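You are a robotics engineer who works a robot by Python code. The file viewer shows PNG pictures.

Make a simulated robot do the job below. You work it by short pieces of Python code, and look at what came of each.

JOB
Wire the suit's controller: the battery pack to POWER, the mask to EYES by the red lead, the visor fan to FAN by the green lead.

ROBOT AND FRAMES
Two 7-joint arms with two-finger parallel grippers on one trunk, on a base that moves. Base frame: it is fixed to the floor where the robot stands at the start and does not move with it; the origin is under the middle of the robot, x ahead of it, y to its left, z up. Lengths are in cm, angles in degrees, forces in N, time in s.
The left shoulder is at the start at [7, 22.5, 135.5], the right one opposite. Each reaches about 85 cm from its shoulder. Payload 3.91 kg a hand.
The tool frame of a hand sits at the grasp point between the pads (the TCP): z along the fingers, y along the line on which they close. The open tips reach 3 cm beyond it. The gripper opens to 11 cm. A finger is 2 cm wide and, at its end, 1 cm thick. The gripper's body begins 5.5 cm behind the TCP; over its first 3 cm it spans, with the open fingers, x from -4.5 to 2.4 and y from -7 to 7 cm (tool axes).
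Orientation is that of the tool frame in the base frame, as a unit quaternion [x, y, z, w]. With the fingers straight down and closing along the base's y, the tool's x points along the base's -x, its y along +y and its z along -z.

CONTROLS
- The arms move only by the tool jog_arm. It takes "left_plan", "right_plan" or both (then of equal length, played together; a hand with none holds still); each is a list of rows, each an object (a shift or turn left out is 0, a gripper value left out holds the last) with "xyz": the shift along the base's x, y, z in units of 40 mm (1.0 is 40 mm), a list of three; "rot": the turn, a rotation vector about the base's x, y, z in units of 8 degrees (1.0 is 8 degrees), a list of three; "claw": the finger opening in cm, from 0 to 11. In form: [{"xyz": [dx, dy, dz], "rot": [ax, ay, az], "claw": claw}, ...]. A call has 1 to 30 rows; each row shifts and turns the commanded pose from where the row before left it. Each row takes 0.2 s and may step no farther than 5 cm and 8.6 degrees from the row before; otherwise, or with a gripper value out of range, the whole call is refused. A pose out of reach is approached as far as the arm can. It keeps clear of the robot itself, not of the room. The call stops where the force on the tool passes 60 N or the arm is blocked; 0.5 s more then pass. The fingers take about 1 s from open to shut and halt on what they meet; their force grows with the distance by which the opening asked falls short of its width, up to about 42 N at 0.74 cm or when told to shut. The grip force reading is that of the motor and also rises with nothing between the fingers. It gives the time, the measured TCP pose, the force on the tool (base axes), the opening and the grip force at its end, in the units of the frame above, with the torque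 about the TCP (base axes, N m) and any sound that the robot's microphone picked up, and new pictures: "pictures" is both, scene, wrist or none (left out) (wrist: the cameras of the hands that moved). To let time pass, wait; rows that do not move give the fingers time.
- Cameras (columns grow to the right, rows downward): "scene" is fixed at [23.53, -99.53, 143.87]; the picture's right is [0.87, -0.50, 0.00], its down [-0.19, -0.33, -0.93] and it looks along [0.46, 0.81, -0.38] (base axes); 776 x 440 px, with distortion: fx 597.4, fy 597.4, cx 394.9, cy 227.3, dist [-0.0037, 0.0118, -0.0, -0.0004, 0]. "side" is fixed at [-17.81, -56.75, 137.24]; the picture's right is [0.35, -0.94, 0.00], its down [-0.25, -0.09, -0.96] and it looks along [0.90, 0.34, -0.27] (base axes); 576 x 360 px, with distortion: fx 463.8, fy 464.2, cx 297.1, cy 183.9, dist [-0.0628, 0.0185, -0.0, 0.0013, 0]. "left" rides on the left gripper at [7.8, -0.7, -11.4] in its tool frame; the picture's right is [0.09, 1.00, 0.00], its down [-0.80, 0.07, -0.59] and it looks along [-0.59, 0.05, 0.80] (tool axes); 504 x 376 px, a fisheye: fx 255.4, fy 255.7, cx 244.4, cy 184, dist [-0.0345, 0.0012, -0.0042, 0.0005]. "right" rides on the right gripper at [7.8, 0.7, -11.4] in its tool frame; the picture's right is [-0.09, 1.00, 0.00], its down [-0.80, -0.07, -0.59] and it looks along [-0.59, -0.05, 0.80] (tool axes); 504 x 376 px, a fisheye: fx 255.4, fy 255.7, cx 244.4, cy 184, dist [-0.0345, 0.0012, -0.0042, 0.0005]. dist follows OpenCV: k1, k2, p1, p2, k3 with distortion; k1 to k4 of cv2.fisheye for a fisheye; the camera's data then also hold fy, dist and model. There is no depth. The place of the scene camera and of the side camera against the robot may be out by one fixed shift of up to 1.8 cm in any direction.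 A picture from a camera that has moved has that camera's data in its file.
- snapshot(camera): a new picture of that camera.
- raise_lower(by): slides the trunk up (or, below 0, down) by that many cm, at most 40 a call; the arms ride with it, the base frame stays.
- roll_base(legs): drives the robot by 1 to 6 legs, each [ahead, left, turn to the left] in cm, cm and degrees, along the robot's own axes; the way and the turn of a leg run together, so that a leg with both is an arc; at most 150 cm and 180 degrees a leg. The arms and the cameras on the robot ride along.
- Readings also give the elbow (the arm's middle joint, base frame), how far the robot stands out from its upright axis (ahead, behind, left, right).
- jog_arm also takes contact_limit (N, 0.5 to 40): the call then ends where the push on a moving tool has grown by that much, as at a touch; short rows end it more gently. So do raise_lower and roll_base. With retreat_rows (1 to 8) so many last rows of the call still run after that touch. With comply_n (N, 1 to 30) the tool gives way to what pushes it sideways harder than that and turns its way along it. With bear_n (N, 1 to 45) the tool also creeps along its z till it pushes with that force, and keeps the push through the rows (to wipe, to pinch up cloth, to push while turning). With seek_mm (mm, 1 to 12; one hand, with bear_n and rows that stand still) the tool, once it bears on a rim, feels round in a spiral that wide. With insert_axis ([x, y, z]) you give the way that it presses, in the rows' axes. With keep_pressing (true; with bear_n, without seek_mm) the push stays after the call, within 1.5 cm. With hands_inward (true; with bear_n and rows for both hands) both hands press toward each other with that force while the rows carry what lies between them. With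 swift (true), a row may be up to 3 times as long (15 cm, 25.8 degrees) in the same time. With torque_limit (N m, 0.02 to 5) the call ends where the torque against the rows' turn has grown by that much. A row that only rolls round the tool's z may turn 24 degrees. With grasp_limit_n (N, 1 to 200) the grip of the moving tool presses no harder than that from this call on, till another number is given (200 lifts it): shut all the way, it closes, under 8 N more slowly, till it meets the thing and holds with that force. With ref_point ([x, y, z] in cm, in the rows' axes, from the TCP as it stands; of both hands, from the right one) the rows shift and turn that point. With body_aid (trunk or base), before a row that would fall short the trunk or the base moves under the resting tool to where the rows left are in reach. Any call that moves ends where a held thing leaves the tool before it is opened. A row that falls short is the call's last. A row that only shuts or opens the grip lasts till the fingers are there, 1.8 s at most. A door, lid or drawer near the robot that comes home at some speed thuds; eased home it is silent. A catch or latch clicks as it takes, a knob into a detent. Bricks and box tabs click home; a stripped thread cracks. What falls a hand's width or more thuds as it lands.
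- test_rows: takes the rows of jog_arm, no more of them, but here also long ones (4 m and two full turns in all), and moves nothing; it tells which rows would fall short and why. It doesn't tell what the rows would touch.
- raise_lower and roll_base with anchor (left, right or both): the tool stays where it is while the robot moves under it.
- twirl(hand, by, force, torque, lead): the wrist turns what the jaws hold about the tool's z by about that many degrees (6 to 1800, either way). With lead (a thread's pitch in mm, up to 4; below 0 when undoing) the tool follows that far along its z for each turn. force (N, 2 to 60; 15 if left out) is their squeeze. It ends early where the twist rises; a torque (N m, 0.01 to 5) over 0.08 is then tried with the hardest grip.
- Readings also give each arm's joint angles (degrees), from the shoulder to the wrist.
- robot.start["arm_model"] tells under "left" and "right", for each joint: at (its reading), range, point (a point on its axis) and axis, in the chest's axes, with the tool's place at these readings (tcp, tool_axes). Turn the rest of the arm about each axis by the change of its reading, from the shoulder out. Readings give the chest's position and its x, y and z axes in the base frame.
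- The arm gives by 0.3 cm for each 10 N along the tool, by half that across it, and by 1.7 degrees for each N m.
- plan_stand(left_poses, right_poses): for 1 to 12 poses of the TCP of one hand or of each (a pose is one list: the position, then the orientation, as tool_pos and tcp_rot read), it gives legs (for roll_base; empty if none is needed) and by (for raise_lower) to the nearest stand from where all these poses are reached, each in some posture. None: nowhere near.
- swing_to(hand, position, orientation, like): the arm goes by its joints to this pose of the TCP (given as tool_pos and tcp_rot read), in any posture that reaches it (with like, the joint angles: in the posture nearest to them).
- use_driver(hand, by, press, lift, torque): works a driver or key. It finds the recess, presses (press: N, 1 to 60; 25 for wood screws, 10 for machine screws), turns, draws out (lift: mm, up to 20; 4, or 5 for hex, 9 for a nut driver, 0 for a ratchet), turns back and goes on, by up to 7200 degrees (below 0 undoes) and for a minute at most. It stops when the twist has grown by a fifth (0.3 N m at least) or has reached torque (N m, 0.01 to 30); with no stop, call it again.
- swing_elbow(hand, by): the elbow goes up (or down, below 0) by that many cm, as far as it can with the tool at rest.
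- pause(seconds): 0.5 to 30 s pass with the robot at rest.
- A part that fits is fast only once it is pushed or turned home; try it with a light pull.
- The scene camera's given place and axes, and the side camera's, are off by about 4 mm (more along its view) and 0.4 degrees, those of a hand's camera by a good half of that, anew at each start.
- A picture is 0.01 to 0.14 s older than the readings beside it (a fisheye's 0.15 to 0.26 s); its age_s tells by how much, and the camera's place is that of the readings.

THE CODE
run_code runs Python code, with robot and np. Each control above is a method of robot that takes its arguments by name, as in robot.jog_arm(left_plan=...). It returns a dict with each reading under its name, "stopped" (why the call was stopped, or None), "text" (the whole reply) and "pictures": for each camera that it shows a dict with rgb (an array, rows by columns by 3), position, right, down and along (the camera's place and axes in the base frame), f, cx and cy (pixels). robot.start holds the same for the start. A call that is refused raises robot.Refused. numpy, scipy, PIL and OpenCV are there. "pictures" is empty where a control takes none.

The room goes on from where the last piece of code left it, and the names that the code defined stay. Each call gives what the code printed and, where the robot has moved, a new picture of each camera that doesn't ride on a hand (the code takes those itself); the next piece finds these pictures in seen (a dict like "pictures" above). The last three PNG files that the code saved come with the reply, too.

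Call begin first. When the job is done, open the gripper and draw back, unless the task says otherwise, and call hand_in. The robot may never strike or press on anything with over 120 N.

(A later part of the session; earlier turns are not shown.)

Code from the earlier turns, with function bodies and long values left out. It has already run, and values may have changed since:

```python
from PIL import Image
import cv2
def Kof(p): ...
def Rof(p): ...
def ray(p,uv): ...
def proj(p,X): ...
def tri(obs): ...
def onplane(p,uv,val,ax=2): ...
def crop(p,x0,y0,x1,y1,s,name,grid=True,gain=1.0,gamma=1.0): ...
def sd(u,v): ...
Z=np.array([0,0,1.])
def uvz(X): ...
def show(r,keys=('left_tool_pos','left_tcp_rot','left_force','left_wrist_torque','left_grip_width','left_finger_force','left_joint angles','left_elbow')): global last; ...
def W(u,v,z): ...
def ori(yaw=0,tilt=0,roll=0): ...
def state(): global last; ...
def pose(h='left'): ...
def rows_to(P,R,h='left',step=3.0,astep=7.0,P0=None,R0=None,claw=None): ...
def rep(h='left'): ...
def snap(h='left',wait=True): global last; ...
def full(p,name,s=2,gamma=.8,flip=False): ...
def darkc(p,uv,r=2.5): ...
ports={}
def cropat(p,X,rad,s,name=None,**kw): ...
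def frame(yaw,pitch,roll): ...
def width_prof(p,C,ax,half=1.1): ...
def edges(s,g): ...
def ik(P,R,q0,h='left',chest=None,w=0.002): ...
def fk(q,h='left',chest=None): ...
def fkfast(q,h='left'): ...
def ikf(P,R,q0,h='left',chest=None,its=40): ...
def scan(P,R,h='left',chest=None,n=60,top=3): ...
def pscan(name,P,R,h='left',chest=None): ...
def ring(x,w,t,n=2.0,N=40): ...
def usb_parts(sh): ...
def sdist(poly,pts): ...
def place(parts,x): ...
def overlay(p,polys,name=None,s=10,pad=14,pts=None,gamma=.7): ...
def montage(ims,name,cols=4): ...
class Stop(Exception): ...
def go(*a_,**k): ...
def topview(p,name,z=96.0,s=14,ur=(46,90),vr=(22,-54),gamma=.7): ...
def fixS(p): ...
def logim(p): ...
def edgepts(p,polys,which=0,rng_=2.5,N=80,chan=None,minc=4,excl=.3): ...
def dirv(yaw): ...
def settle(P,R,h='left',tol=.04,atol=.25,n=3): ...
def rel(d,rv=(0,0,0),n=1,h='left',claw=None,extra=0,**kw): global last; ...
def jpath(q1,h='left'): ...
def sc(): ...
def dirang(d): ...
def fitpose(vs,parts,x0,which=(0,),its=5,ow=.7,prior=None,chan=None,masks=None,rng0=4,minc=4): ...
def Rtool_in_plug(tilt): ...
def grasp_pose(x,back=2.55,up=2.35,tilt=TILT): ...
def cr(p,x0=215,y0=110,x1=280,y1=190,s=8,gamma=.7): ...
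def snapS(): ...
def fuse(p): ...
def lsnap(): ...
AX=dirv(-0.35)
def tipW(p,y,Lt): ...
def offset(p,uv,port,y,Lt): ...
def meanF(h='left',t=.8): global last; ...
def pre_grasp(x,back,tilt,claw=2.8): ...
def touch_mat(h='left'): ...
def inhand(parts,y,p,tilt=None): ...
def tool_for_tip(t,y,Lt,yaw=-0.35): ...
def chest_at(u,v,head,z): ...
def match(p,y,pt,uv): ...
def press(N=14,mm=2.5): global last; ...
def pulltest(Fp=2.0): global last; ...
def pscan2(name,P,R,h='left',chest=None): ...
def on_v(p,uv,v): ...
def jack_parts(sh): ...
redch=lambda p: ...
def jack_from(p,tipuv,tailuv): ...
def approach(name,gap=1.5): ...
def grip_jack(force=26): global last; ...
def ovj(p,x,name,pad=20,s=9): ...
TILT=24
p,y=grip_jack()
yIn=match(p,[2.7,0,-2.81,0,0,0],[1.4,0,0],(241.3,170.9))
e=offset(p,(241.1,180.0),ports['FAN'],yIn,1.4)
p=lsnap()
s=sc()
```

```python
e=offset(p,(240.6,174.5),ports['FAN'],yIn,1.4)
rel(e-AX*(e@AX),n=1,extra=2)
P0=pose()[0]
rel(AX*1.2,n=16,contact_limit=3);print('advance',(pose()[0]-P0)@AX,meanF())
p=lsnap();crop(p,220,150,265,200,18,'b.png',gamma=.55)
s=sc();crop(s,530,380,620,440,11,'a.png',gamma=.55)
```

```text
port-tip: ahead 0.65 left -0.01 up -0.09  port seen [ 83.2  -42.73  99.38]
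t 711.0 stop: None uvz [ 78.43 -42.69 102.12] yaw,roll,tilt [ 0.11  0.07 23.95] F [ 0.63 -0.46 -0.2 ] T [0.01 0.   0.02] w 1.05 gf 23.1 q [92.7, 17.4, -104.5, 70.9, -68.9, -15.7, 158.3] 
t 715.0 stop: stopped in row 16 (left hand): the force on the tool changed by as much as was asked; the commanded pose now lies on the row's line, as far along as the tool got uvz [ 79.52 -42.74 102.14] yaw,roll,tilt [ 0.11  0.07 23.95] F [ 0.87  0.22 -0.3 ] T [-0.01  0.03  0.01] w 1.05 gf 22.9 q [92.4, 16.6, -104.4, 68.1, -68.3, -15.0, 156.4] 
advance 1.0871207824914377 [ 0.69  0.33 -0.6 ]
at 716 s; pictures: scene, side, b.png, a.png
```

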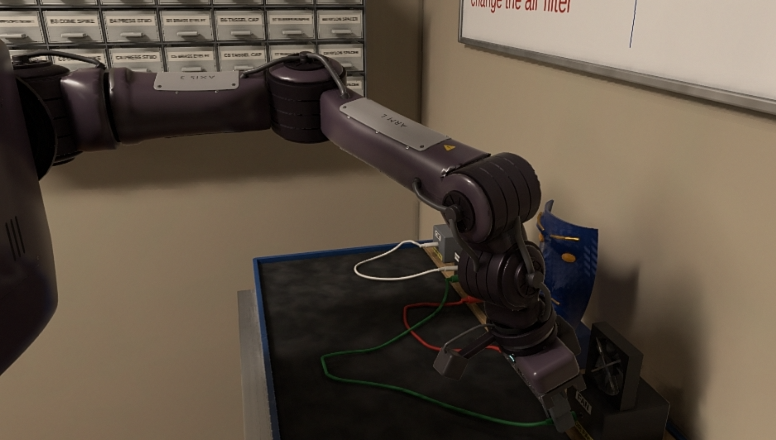

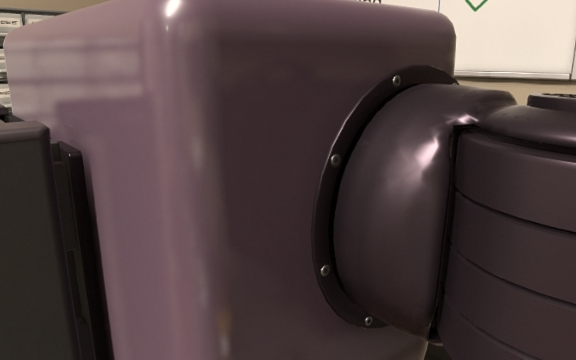

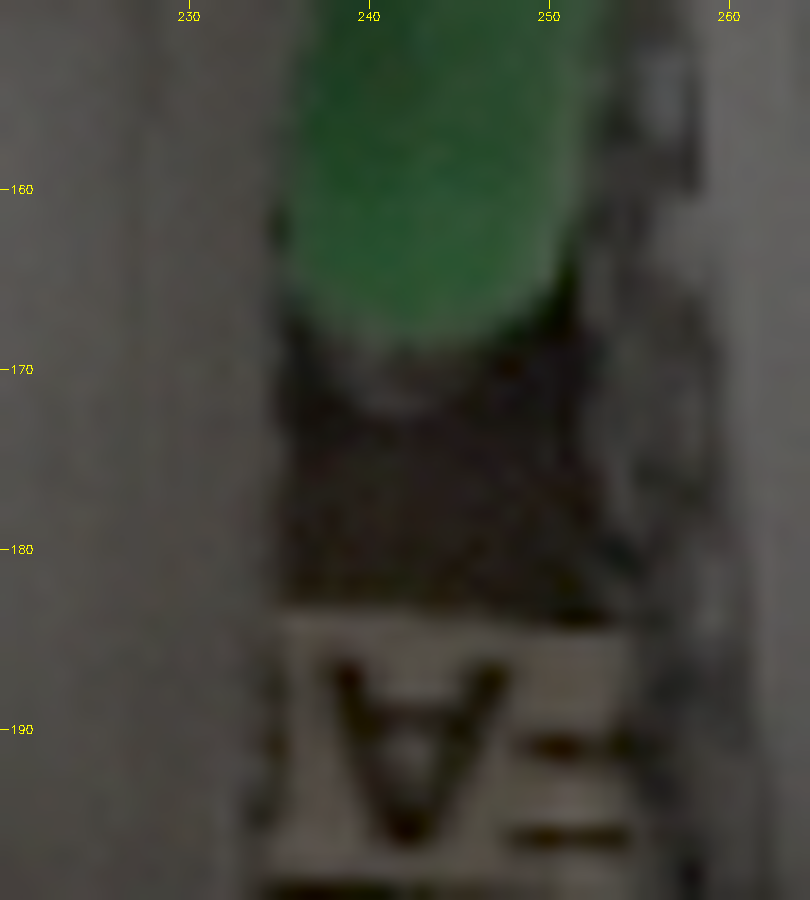

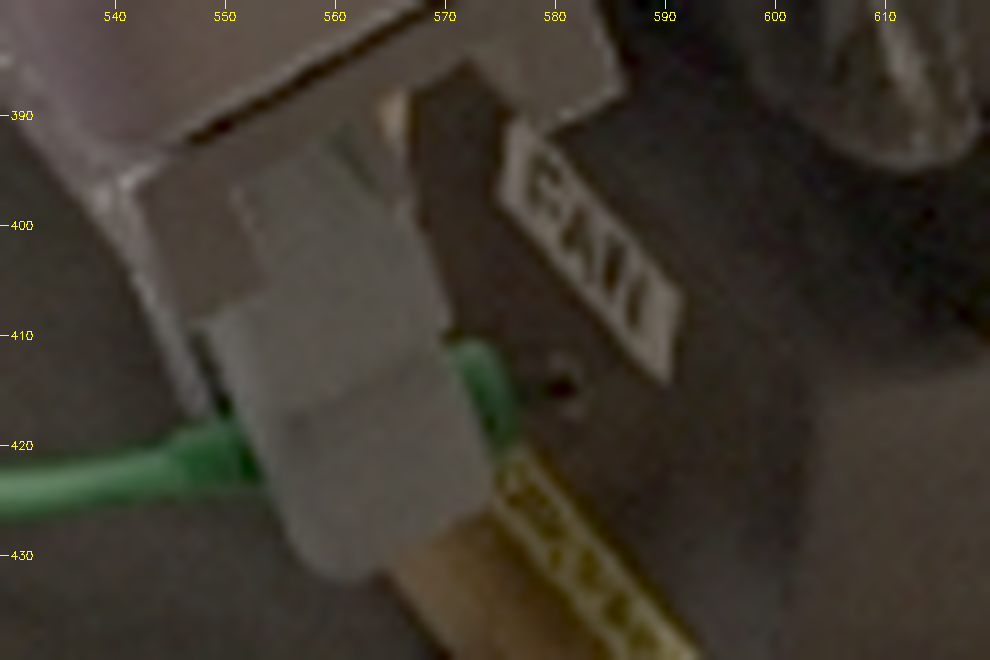

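```python
press(14,2);print(meanF())
p=lsnap(); crop(p,190,100,300,220,8,'b.png',gamma=.6)
s=sc();crop(s,520,340,640,440,8,'a.png',gamma=.55)
```

```text
t 720.7 stop: stopped in row 5 (left hand): it sank and bears again, or is held from two sides; the commanded pose is now the measured one uvz [ 80.7  -42.63 102.32] yaw,roll,tilt [-0.35  0.22 18.9 ] F [-5.17  0.44  1.9 ] T [-0.    0.12 -0.01] w 1.05 gf 23.6 q [91.9, 12.8, -103.6, 57.5, -70.5, -7.9, 149.9] SOUND ['snap']
['left_mean force: [-6.58, 2.12, 0.21]', 'the left tool went since the first touch: [0.84, -0.21, 0.12]', 'heard: snap']
advance 1.20 left 0.13 up 0.18
[-3.97  0.82  1.83]
at 722 s; pictures: scene, side, b.png, a.png
```

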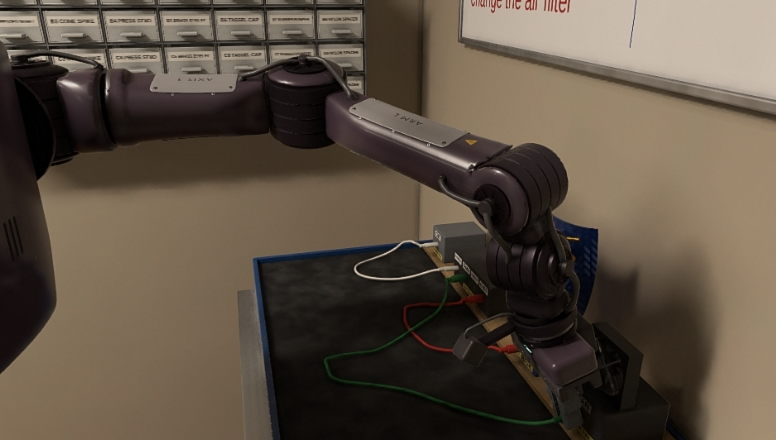

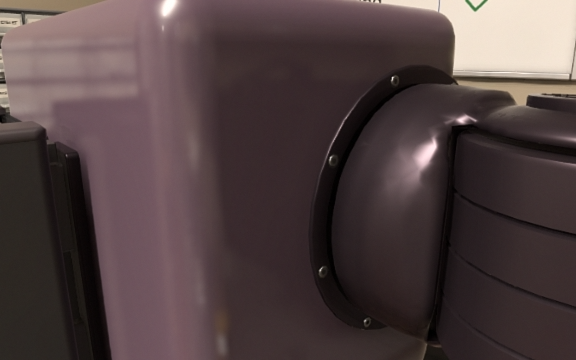

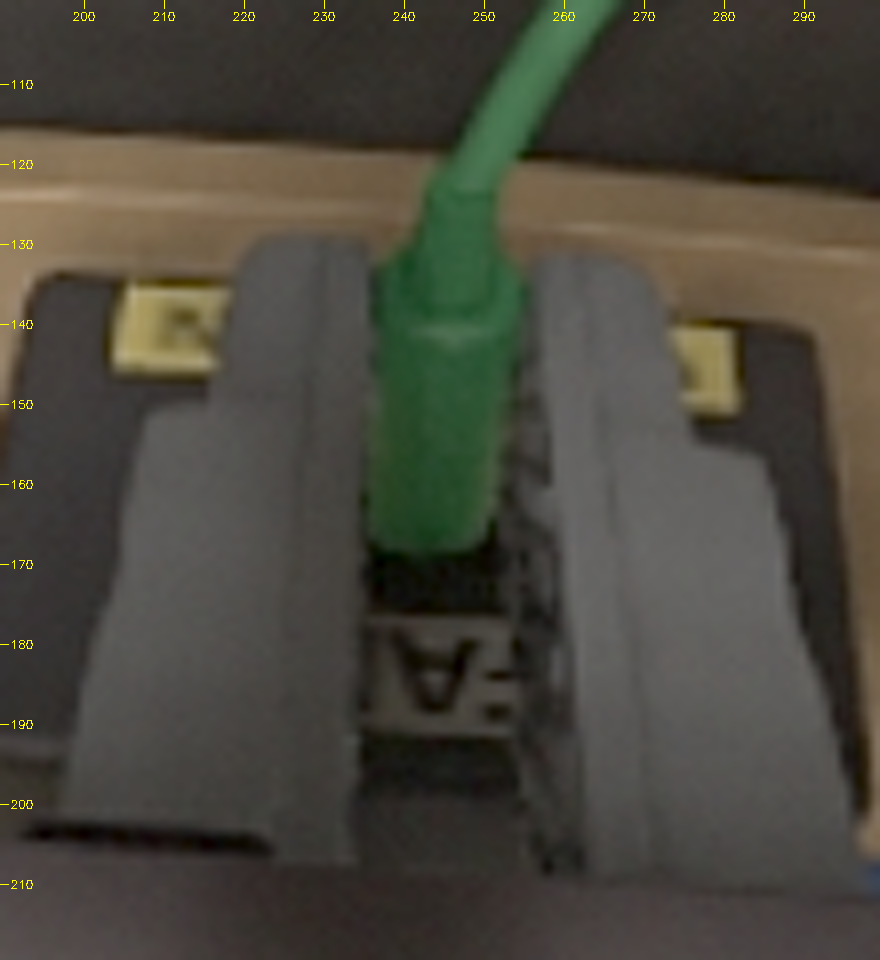

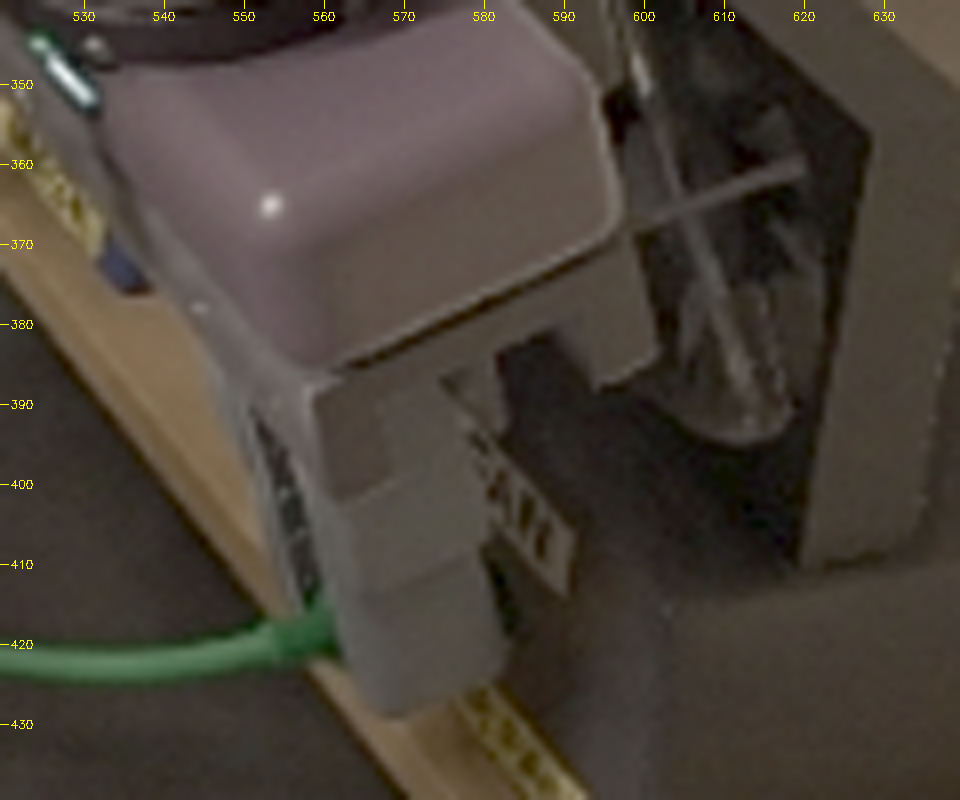

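```python
pulltest(1.5)
last=robot.jog_arm(left_plan=[{'claw':2.6},{},{}]);rep()
rel(-AX*.3+Z*.5,n=2)
rel(Z*1.5-AX*.7,n=3)
rel(Z*3-AX*2.5,n=5)
p=lsnap(); full(p,'a.png')
```

```text
[-1.45  0.8   1.7 ] moved -0.01 None
[-1.62  0.98  1.96] moved -0.01 None
[1.23 0.07 2.26] moved -0.02 None
[ 3.8  -0.03  1.83] moved -0.03 None
t 727.8 stop: None uvz [ 80.68 -42.63 102.3 ] yaw,roll,tilt [-0.34  0.25 19.12] F [-0.51  1.21  2.3 ] T [ 0.01 -0.07 -0.03] w 1.05 gf 23.1 q [91.9, 13.1, -103.5, 58.2, -70.4, -8.5, 150.2] 
[-0.41  0.39  2.52]
t 729.8 stop: None uvz [ 80.77 -42.83 102.21] yaw,roll,tilt [-0.43  0.38 19.1 ] F [-0.32  0.02  0.  ] T [-0.02  0.01 -0.02] w 2.6 gf 0.1 q [91.8, 13.0, -103.5, 58.0, -70.4, -8.5, 150.2] 
t 730.6 stop: None uvz [ 80.44 -42.84 102.68] yaw,roll,tilt [-0.45  0.27 19.12] F [-1.14 -0.81  0.6 ] T [ 0.01  0.01 -0.03] w 2.6 gf 0.0 q [92.3, 13.5, -103.0, 59.4, -71.2, -8.7, 150.8] 
t 731.6 stop: None uvz [ 79.76 -42.59 104.15] yaw,roll,tilt [-0.43  0.38 19.1 ] F [ 0.39 -0.73 -0.1 ] T [ 0.    0.03 -0.03] w 2.6 gf 0.0 q [93.6, 14.7, -101.8, 62.4, -73.3, -9.1, 152.4] 
t 733.0 stop: None uvz [ 77.33 -42.57 107.15] yaw,roll,tilt [-0.43  0.38 19.1 ] F [ 0.19  0.05 -0.5 ] T [0.01 0.   0.02] w 2.6 gf 0.1 q [96.2, 17.4, -99.0, 70.2, -78.0, -9.9, 157.2]
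at 733 s; pictures: scene, side, a.png
```

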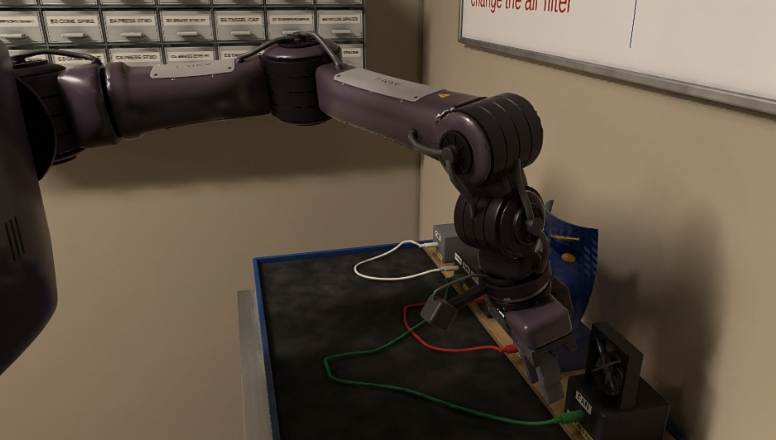

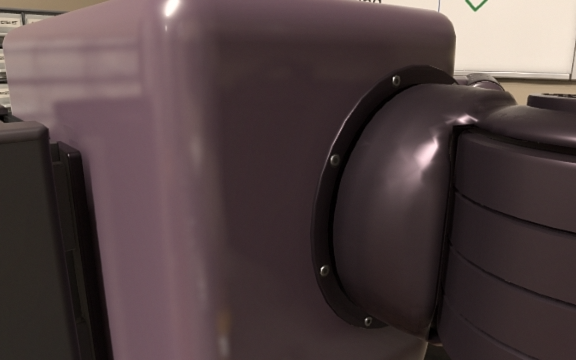

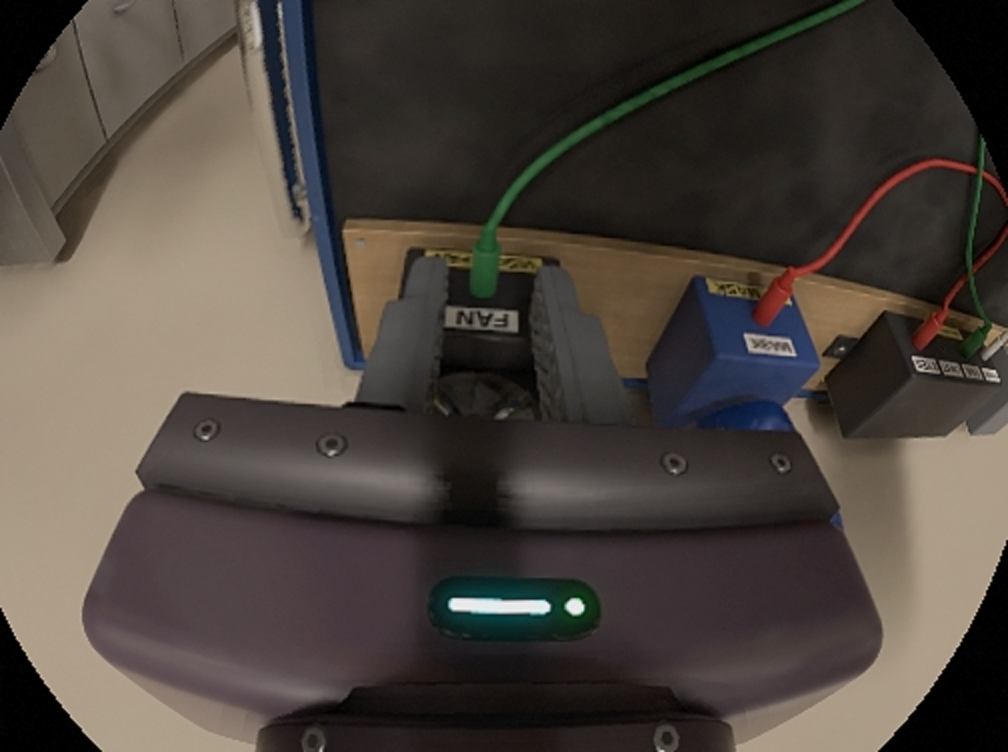

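```python
go(W(71,-40,111),ori(-15,18),step=1.5)
last=robot.jog_arm(left_plan=[{'claw':9}],grasp_limit_n=200)
go(W(69,-22,111),ori(-10,22),step=2)
go(W(72,-5,109),ori(-3,24),step=2)
p=lsnap(); full(p,'a.png',flip=True)
im=((p['rgb'][95:200,130:420]/255.)**.65*255).astype(np.uint8)[::-1,::-1]
Image.fromarray(cv2.resize(im,None,fx=5,fy=5,interpolation=cv2.INTER_CUBIC)).save('b.png')
```

```text
t 735.1 stop: None uvz [ 71.02 -40.09 111.21] yaw,roll,tilt [-15.1   -0.38  18.07] F [ 0.17  0.15 -0.2 ] T [0.   0.   0.01] w 2.6 gf 0.0 q [105.8, 29.6, -102.8, 94.7, -75.8, -3.0, 154.9] 
t 739.2 stop: None uvz [ 68.85 -21.97 110.84] yaw,roll,tilt [-9.81 -0.01 22.05] F [-0.68 -0.59 -0.2 ] T [-0.01 -0.    0.  ] w 8.97 gf 0.0 q [111.1, 64.4, -106.6, 117.6, -76.1, -9.7, 147.3] 
t 742.0 stop: None uvz [ 71.93  -4.84 108.95] yaw,roll,tilt [-2.86  0.04 24.27] F [ 0.53 -0.07 -0.2 ] T [ 0.01 -0.01  0.01] w 8.97 gf 0.0 q [106.6, 87.3, -104.8, 108.5, -70.8, -11.8, 121.2]
at 743 s; pictures: scene, side, a.png, b.png
```

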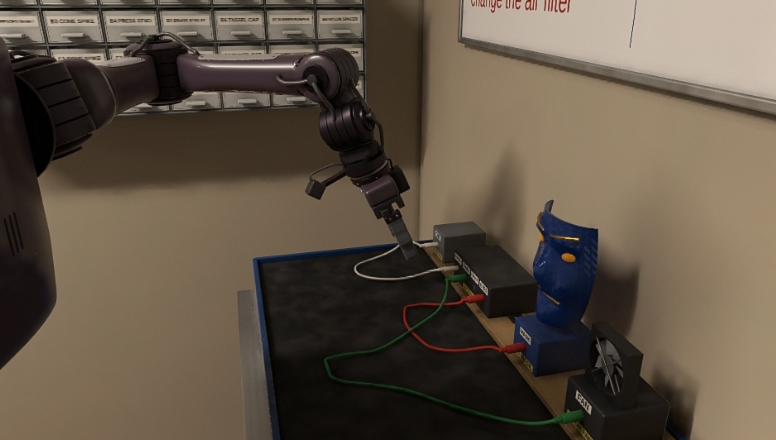

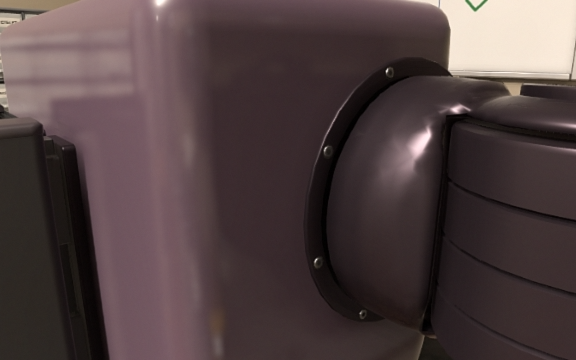

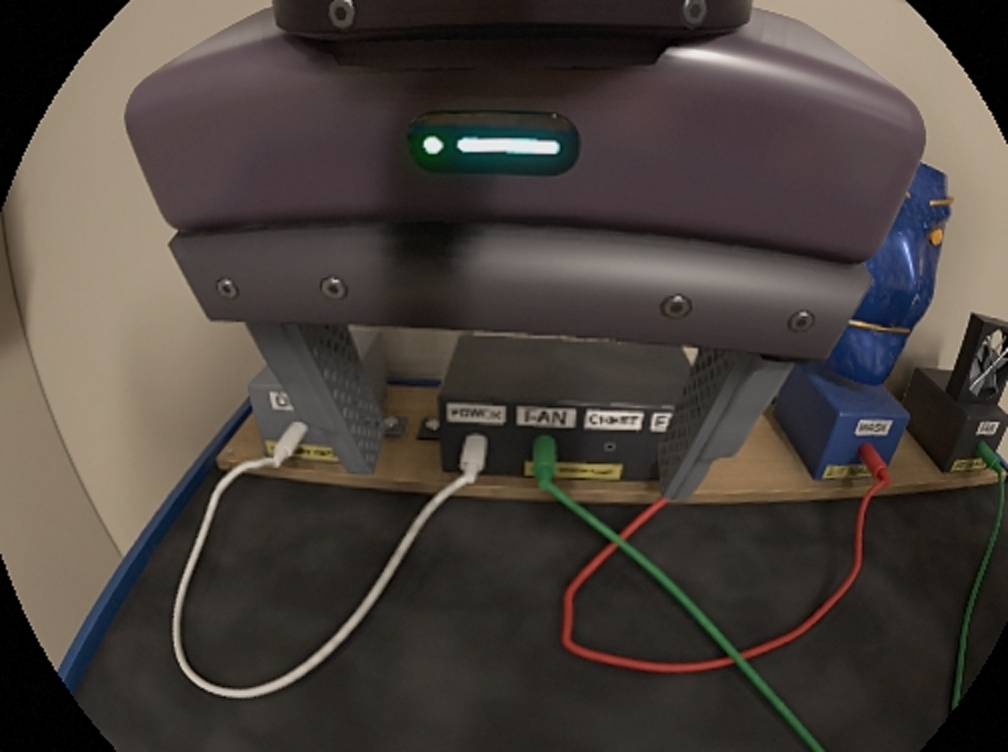

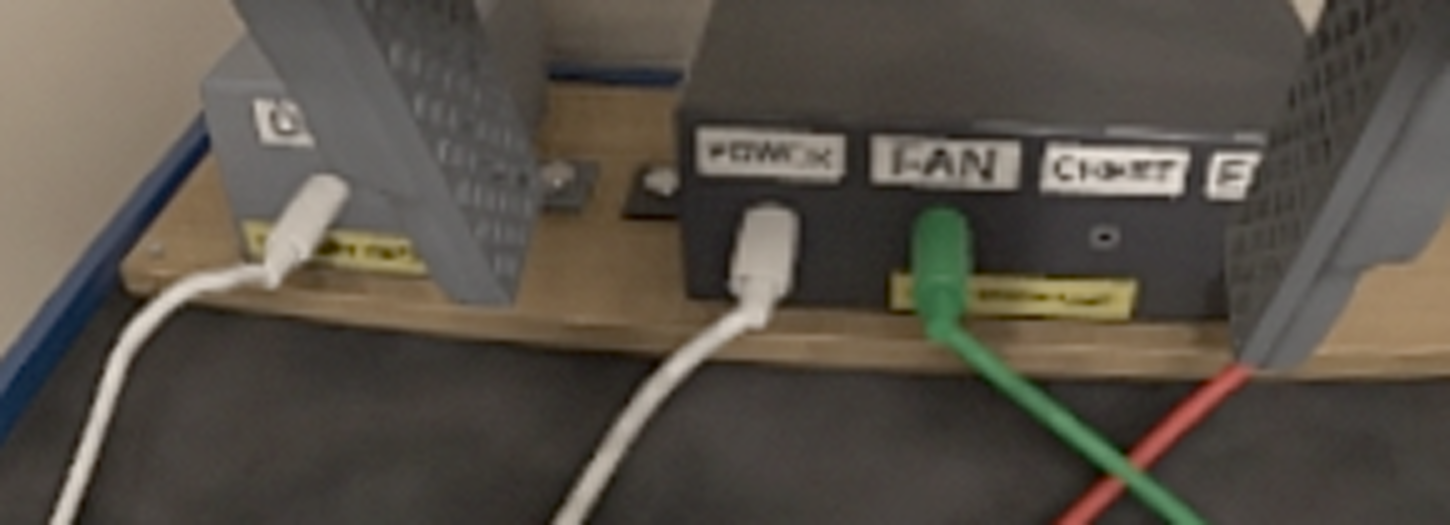

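```python
go(W(62,-8,116),ori(-10,24),step=2)
go(W(55,-10,119),ori(-20,24),step=2)
last=robot.jog_arm(left_plan=[{'claw':9}],right_plan=[{'claw':9}],grasp_limit_n=200)
last=robot.pause(seconds=3);rep();rep('right');print(last.get('heard'))
s=sc();crop(s,400,195,690,440,4,'a.png',gamma=.6,grid=False)
p=lsnap();full(p,'b.png',flip=True)
```

```text
t 745.3 stop: None uvz [ 62.02  -8.1  116.22] yaw,roll,tilt [-9.95  0.22 23.56] F [-0.07 -0.53 -0.1 ] T [ 0.02  0.   -0.01] w 8.97 gf 0.1 q [79.7, 98.5, -61.1, 131.1, -84.4, -1.5, 128.4] 
NOT MOVED: left hand would fall short: row 4 (row 4: joint 4, 5 at its end (1 is at the shoulder); short by 0.5 cm and 1.0 degrees; the last pose is in reach with the trunk moved by -5.0 cm; with body_aid the robot looks for a place from which the rows are in reach)
Traceback (most recent call last):
  File "code132", line 2, in <module>
    go(W(55,-10,119),ori(-20,24),step=2)
    ~~^^^^^^^^^^^^^^^^^^^^^^^^^^^^^^^^^^
  File "code19", line 6, in go
    if r is None: raise Stop('not reachable')
                  ^^^^^^^^^^^^^^^^^^^^^^^^^^^
Stop: not reachable
at 745 s; pictures: scene, side
```

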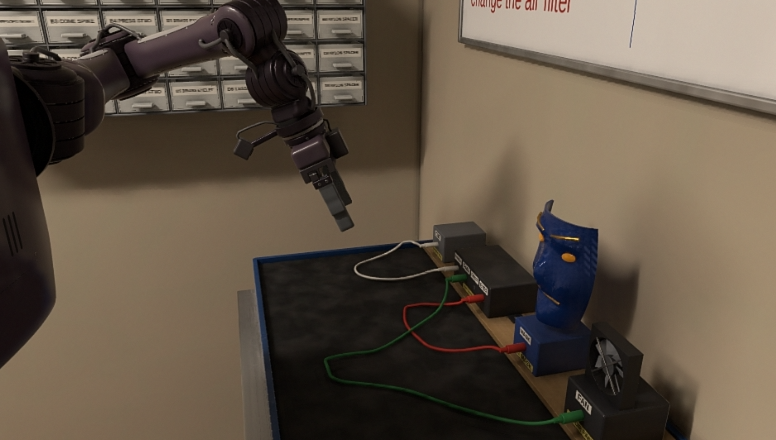

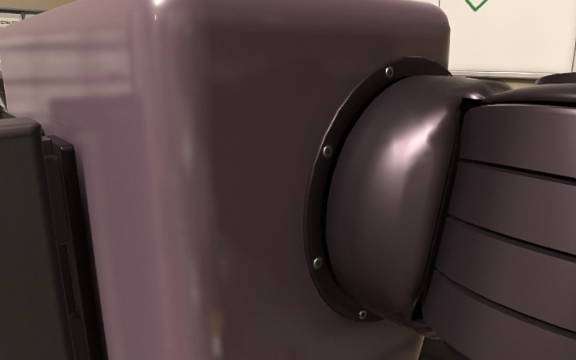

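```python
last=robot.raise_lower(by=8)
last=robot.jog_arm(left_plan=[{'claw':9}],right_plan=[{'claw':9}],grasp_limit_n=200)
last=robot.pause(seconds=3);rep();rep('right');print(last.get('heard'))
s=sc();crop(s,400,195,690,440,4,'a.png',gamma=.6,grid=False)
p=lsnap();full(p,'b.png',flip=True)
```

```text
t 752.0 stop: None uvz [ 62.01  -7.96 124.29] yaw,roll,tilt [-9.95  0.22 23.56] F [ 0.75  0.29 -0.2 ] T [0.01 0.01 0.01] w 8.97 gf 0.1 q [72.7, 98.9, -54.1, 131.1, -83.8, -0.6, 128.8] 
t 752.0 stop: None uvz [ 43.87 -61.94 120.01] yaw,roll,tilt [14.25 55.11 19.33] F [0.43 0.73 0.3 ] T [ 0.02 -0.01  0.  ] w 9.0 gf 0.1 q [84.7, 87.3, -92.3, 125.0, -47.6, 42.2, 121.4] 
None
at 753 s; pictures: scene, side, a.png, b.png
```

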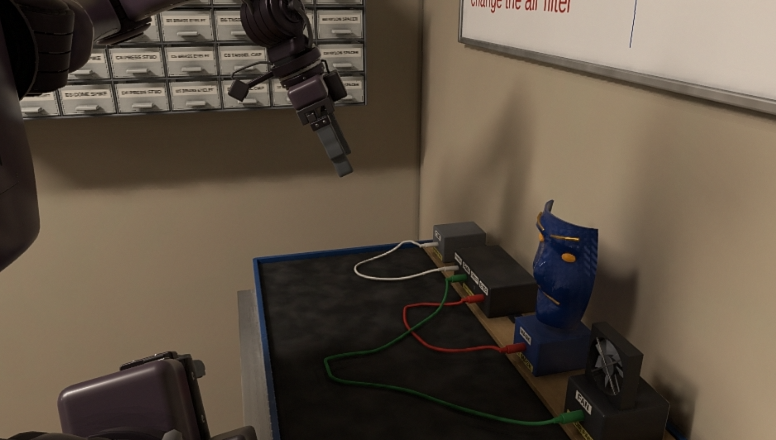

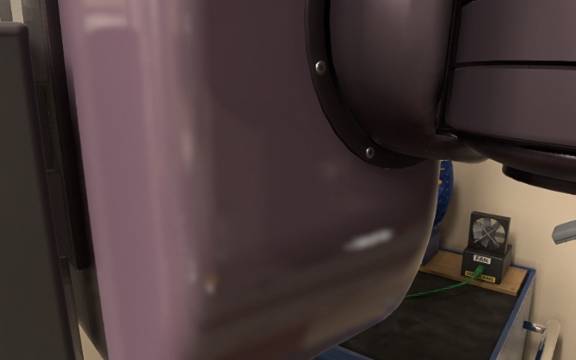

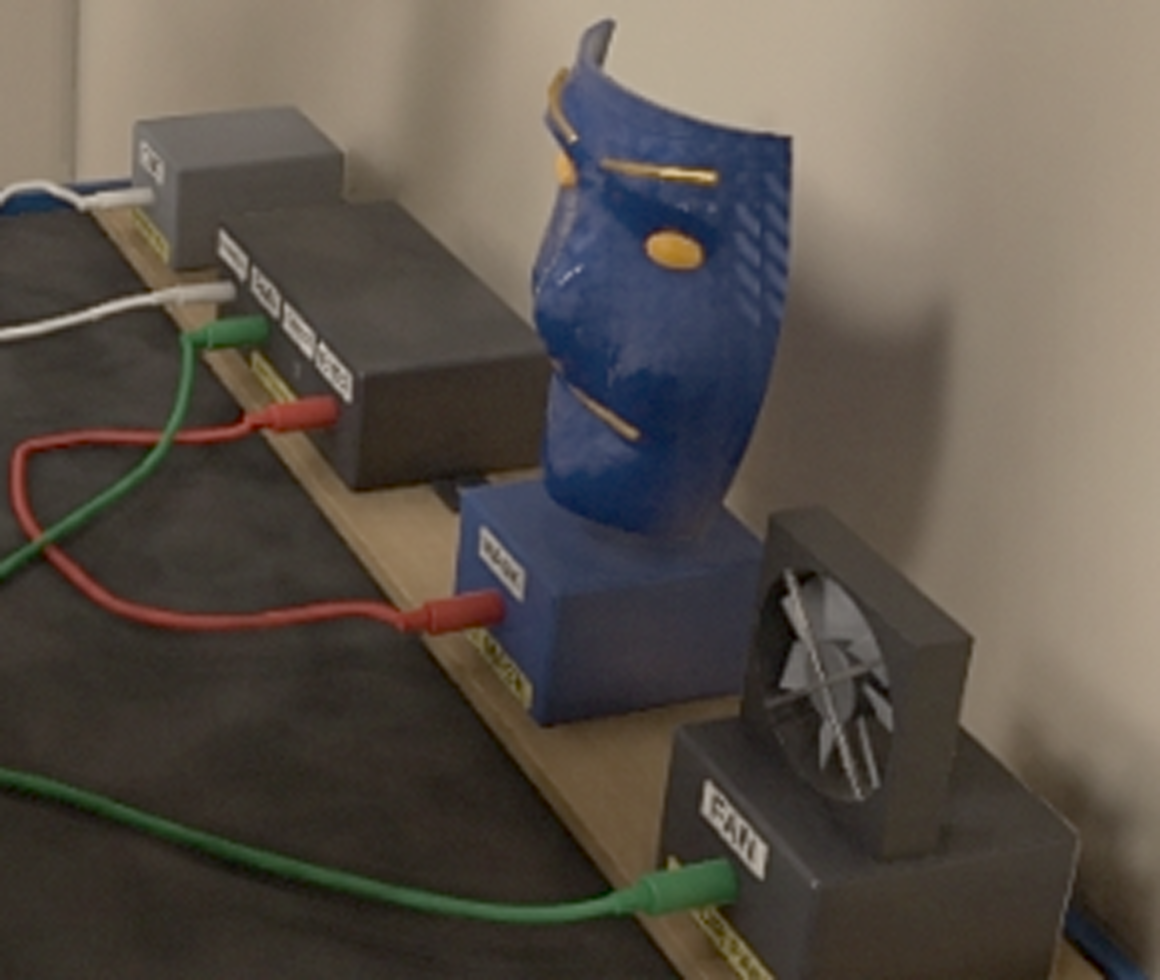

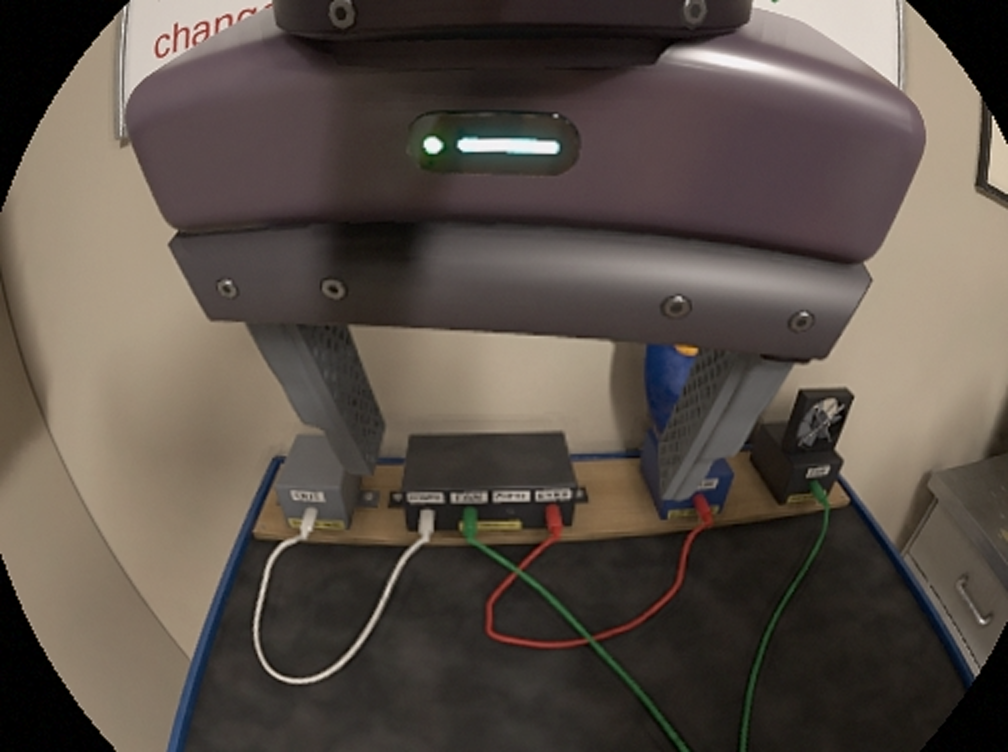

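Request:
hand_in()

```text
Handed in.
```

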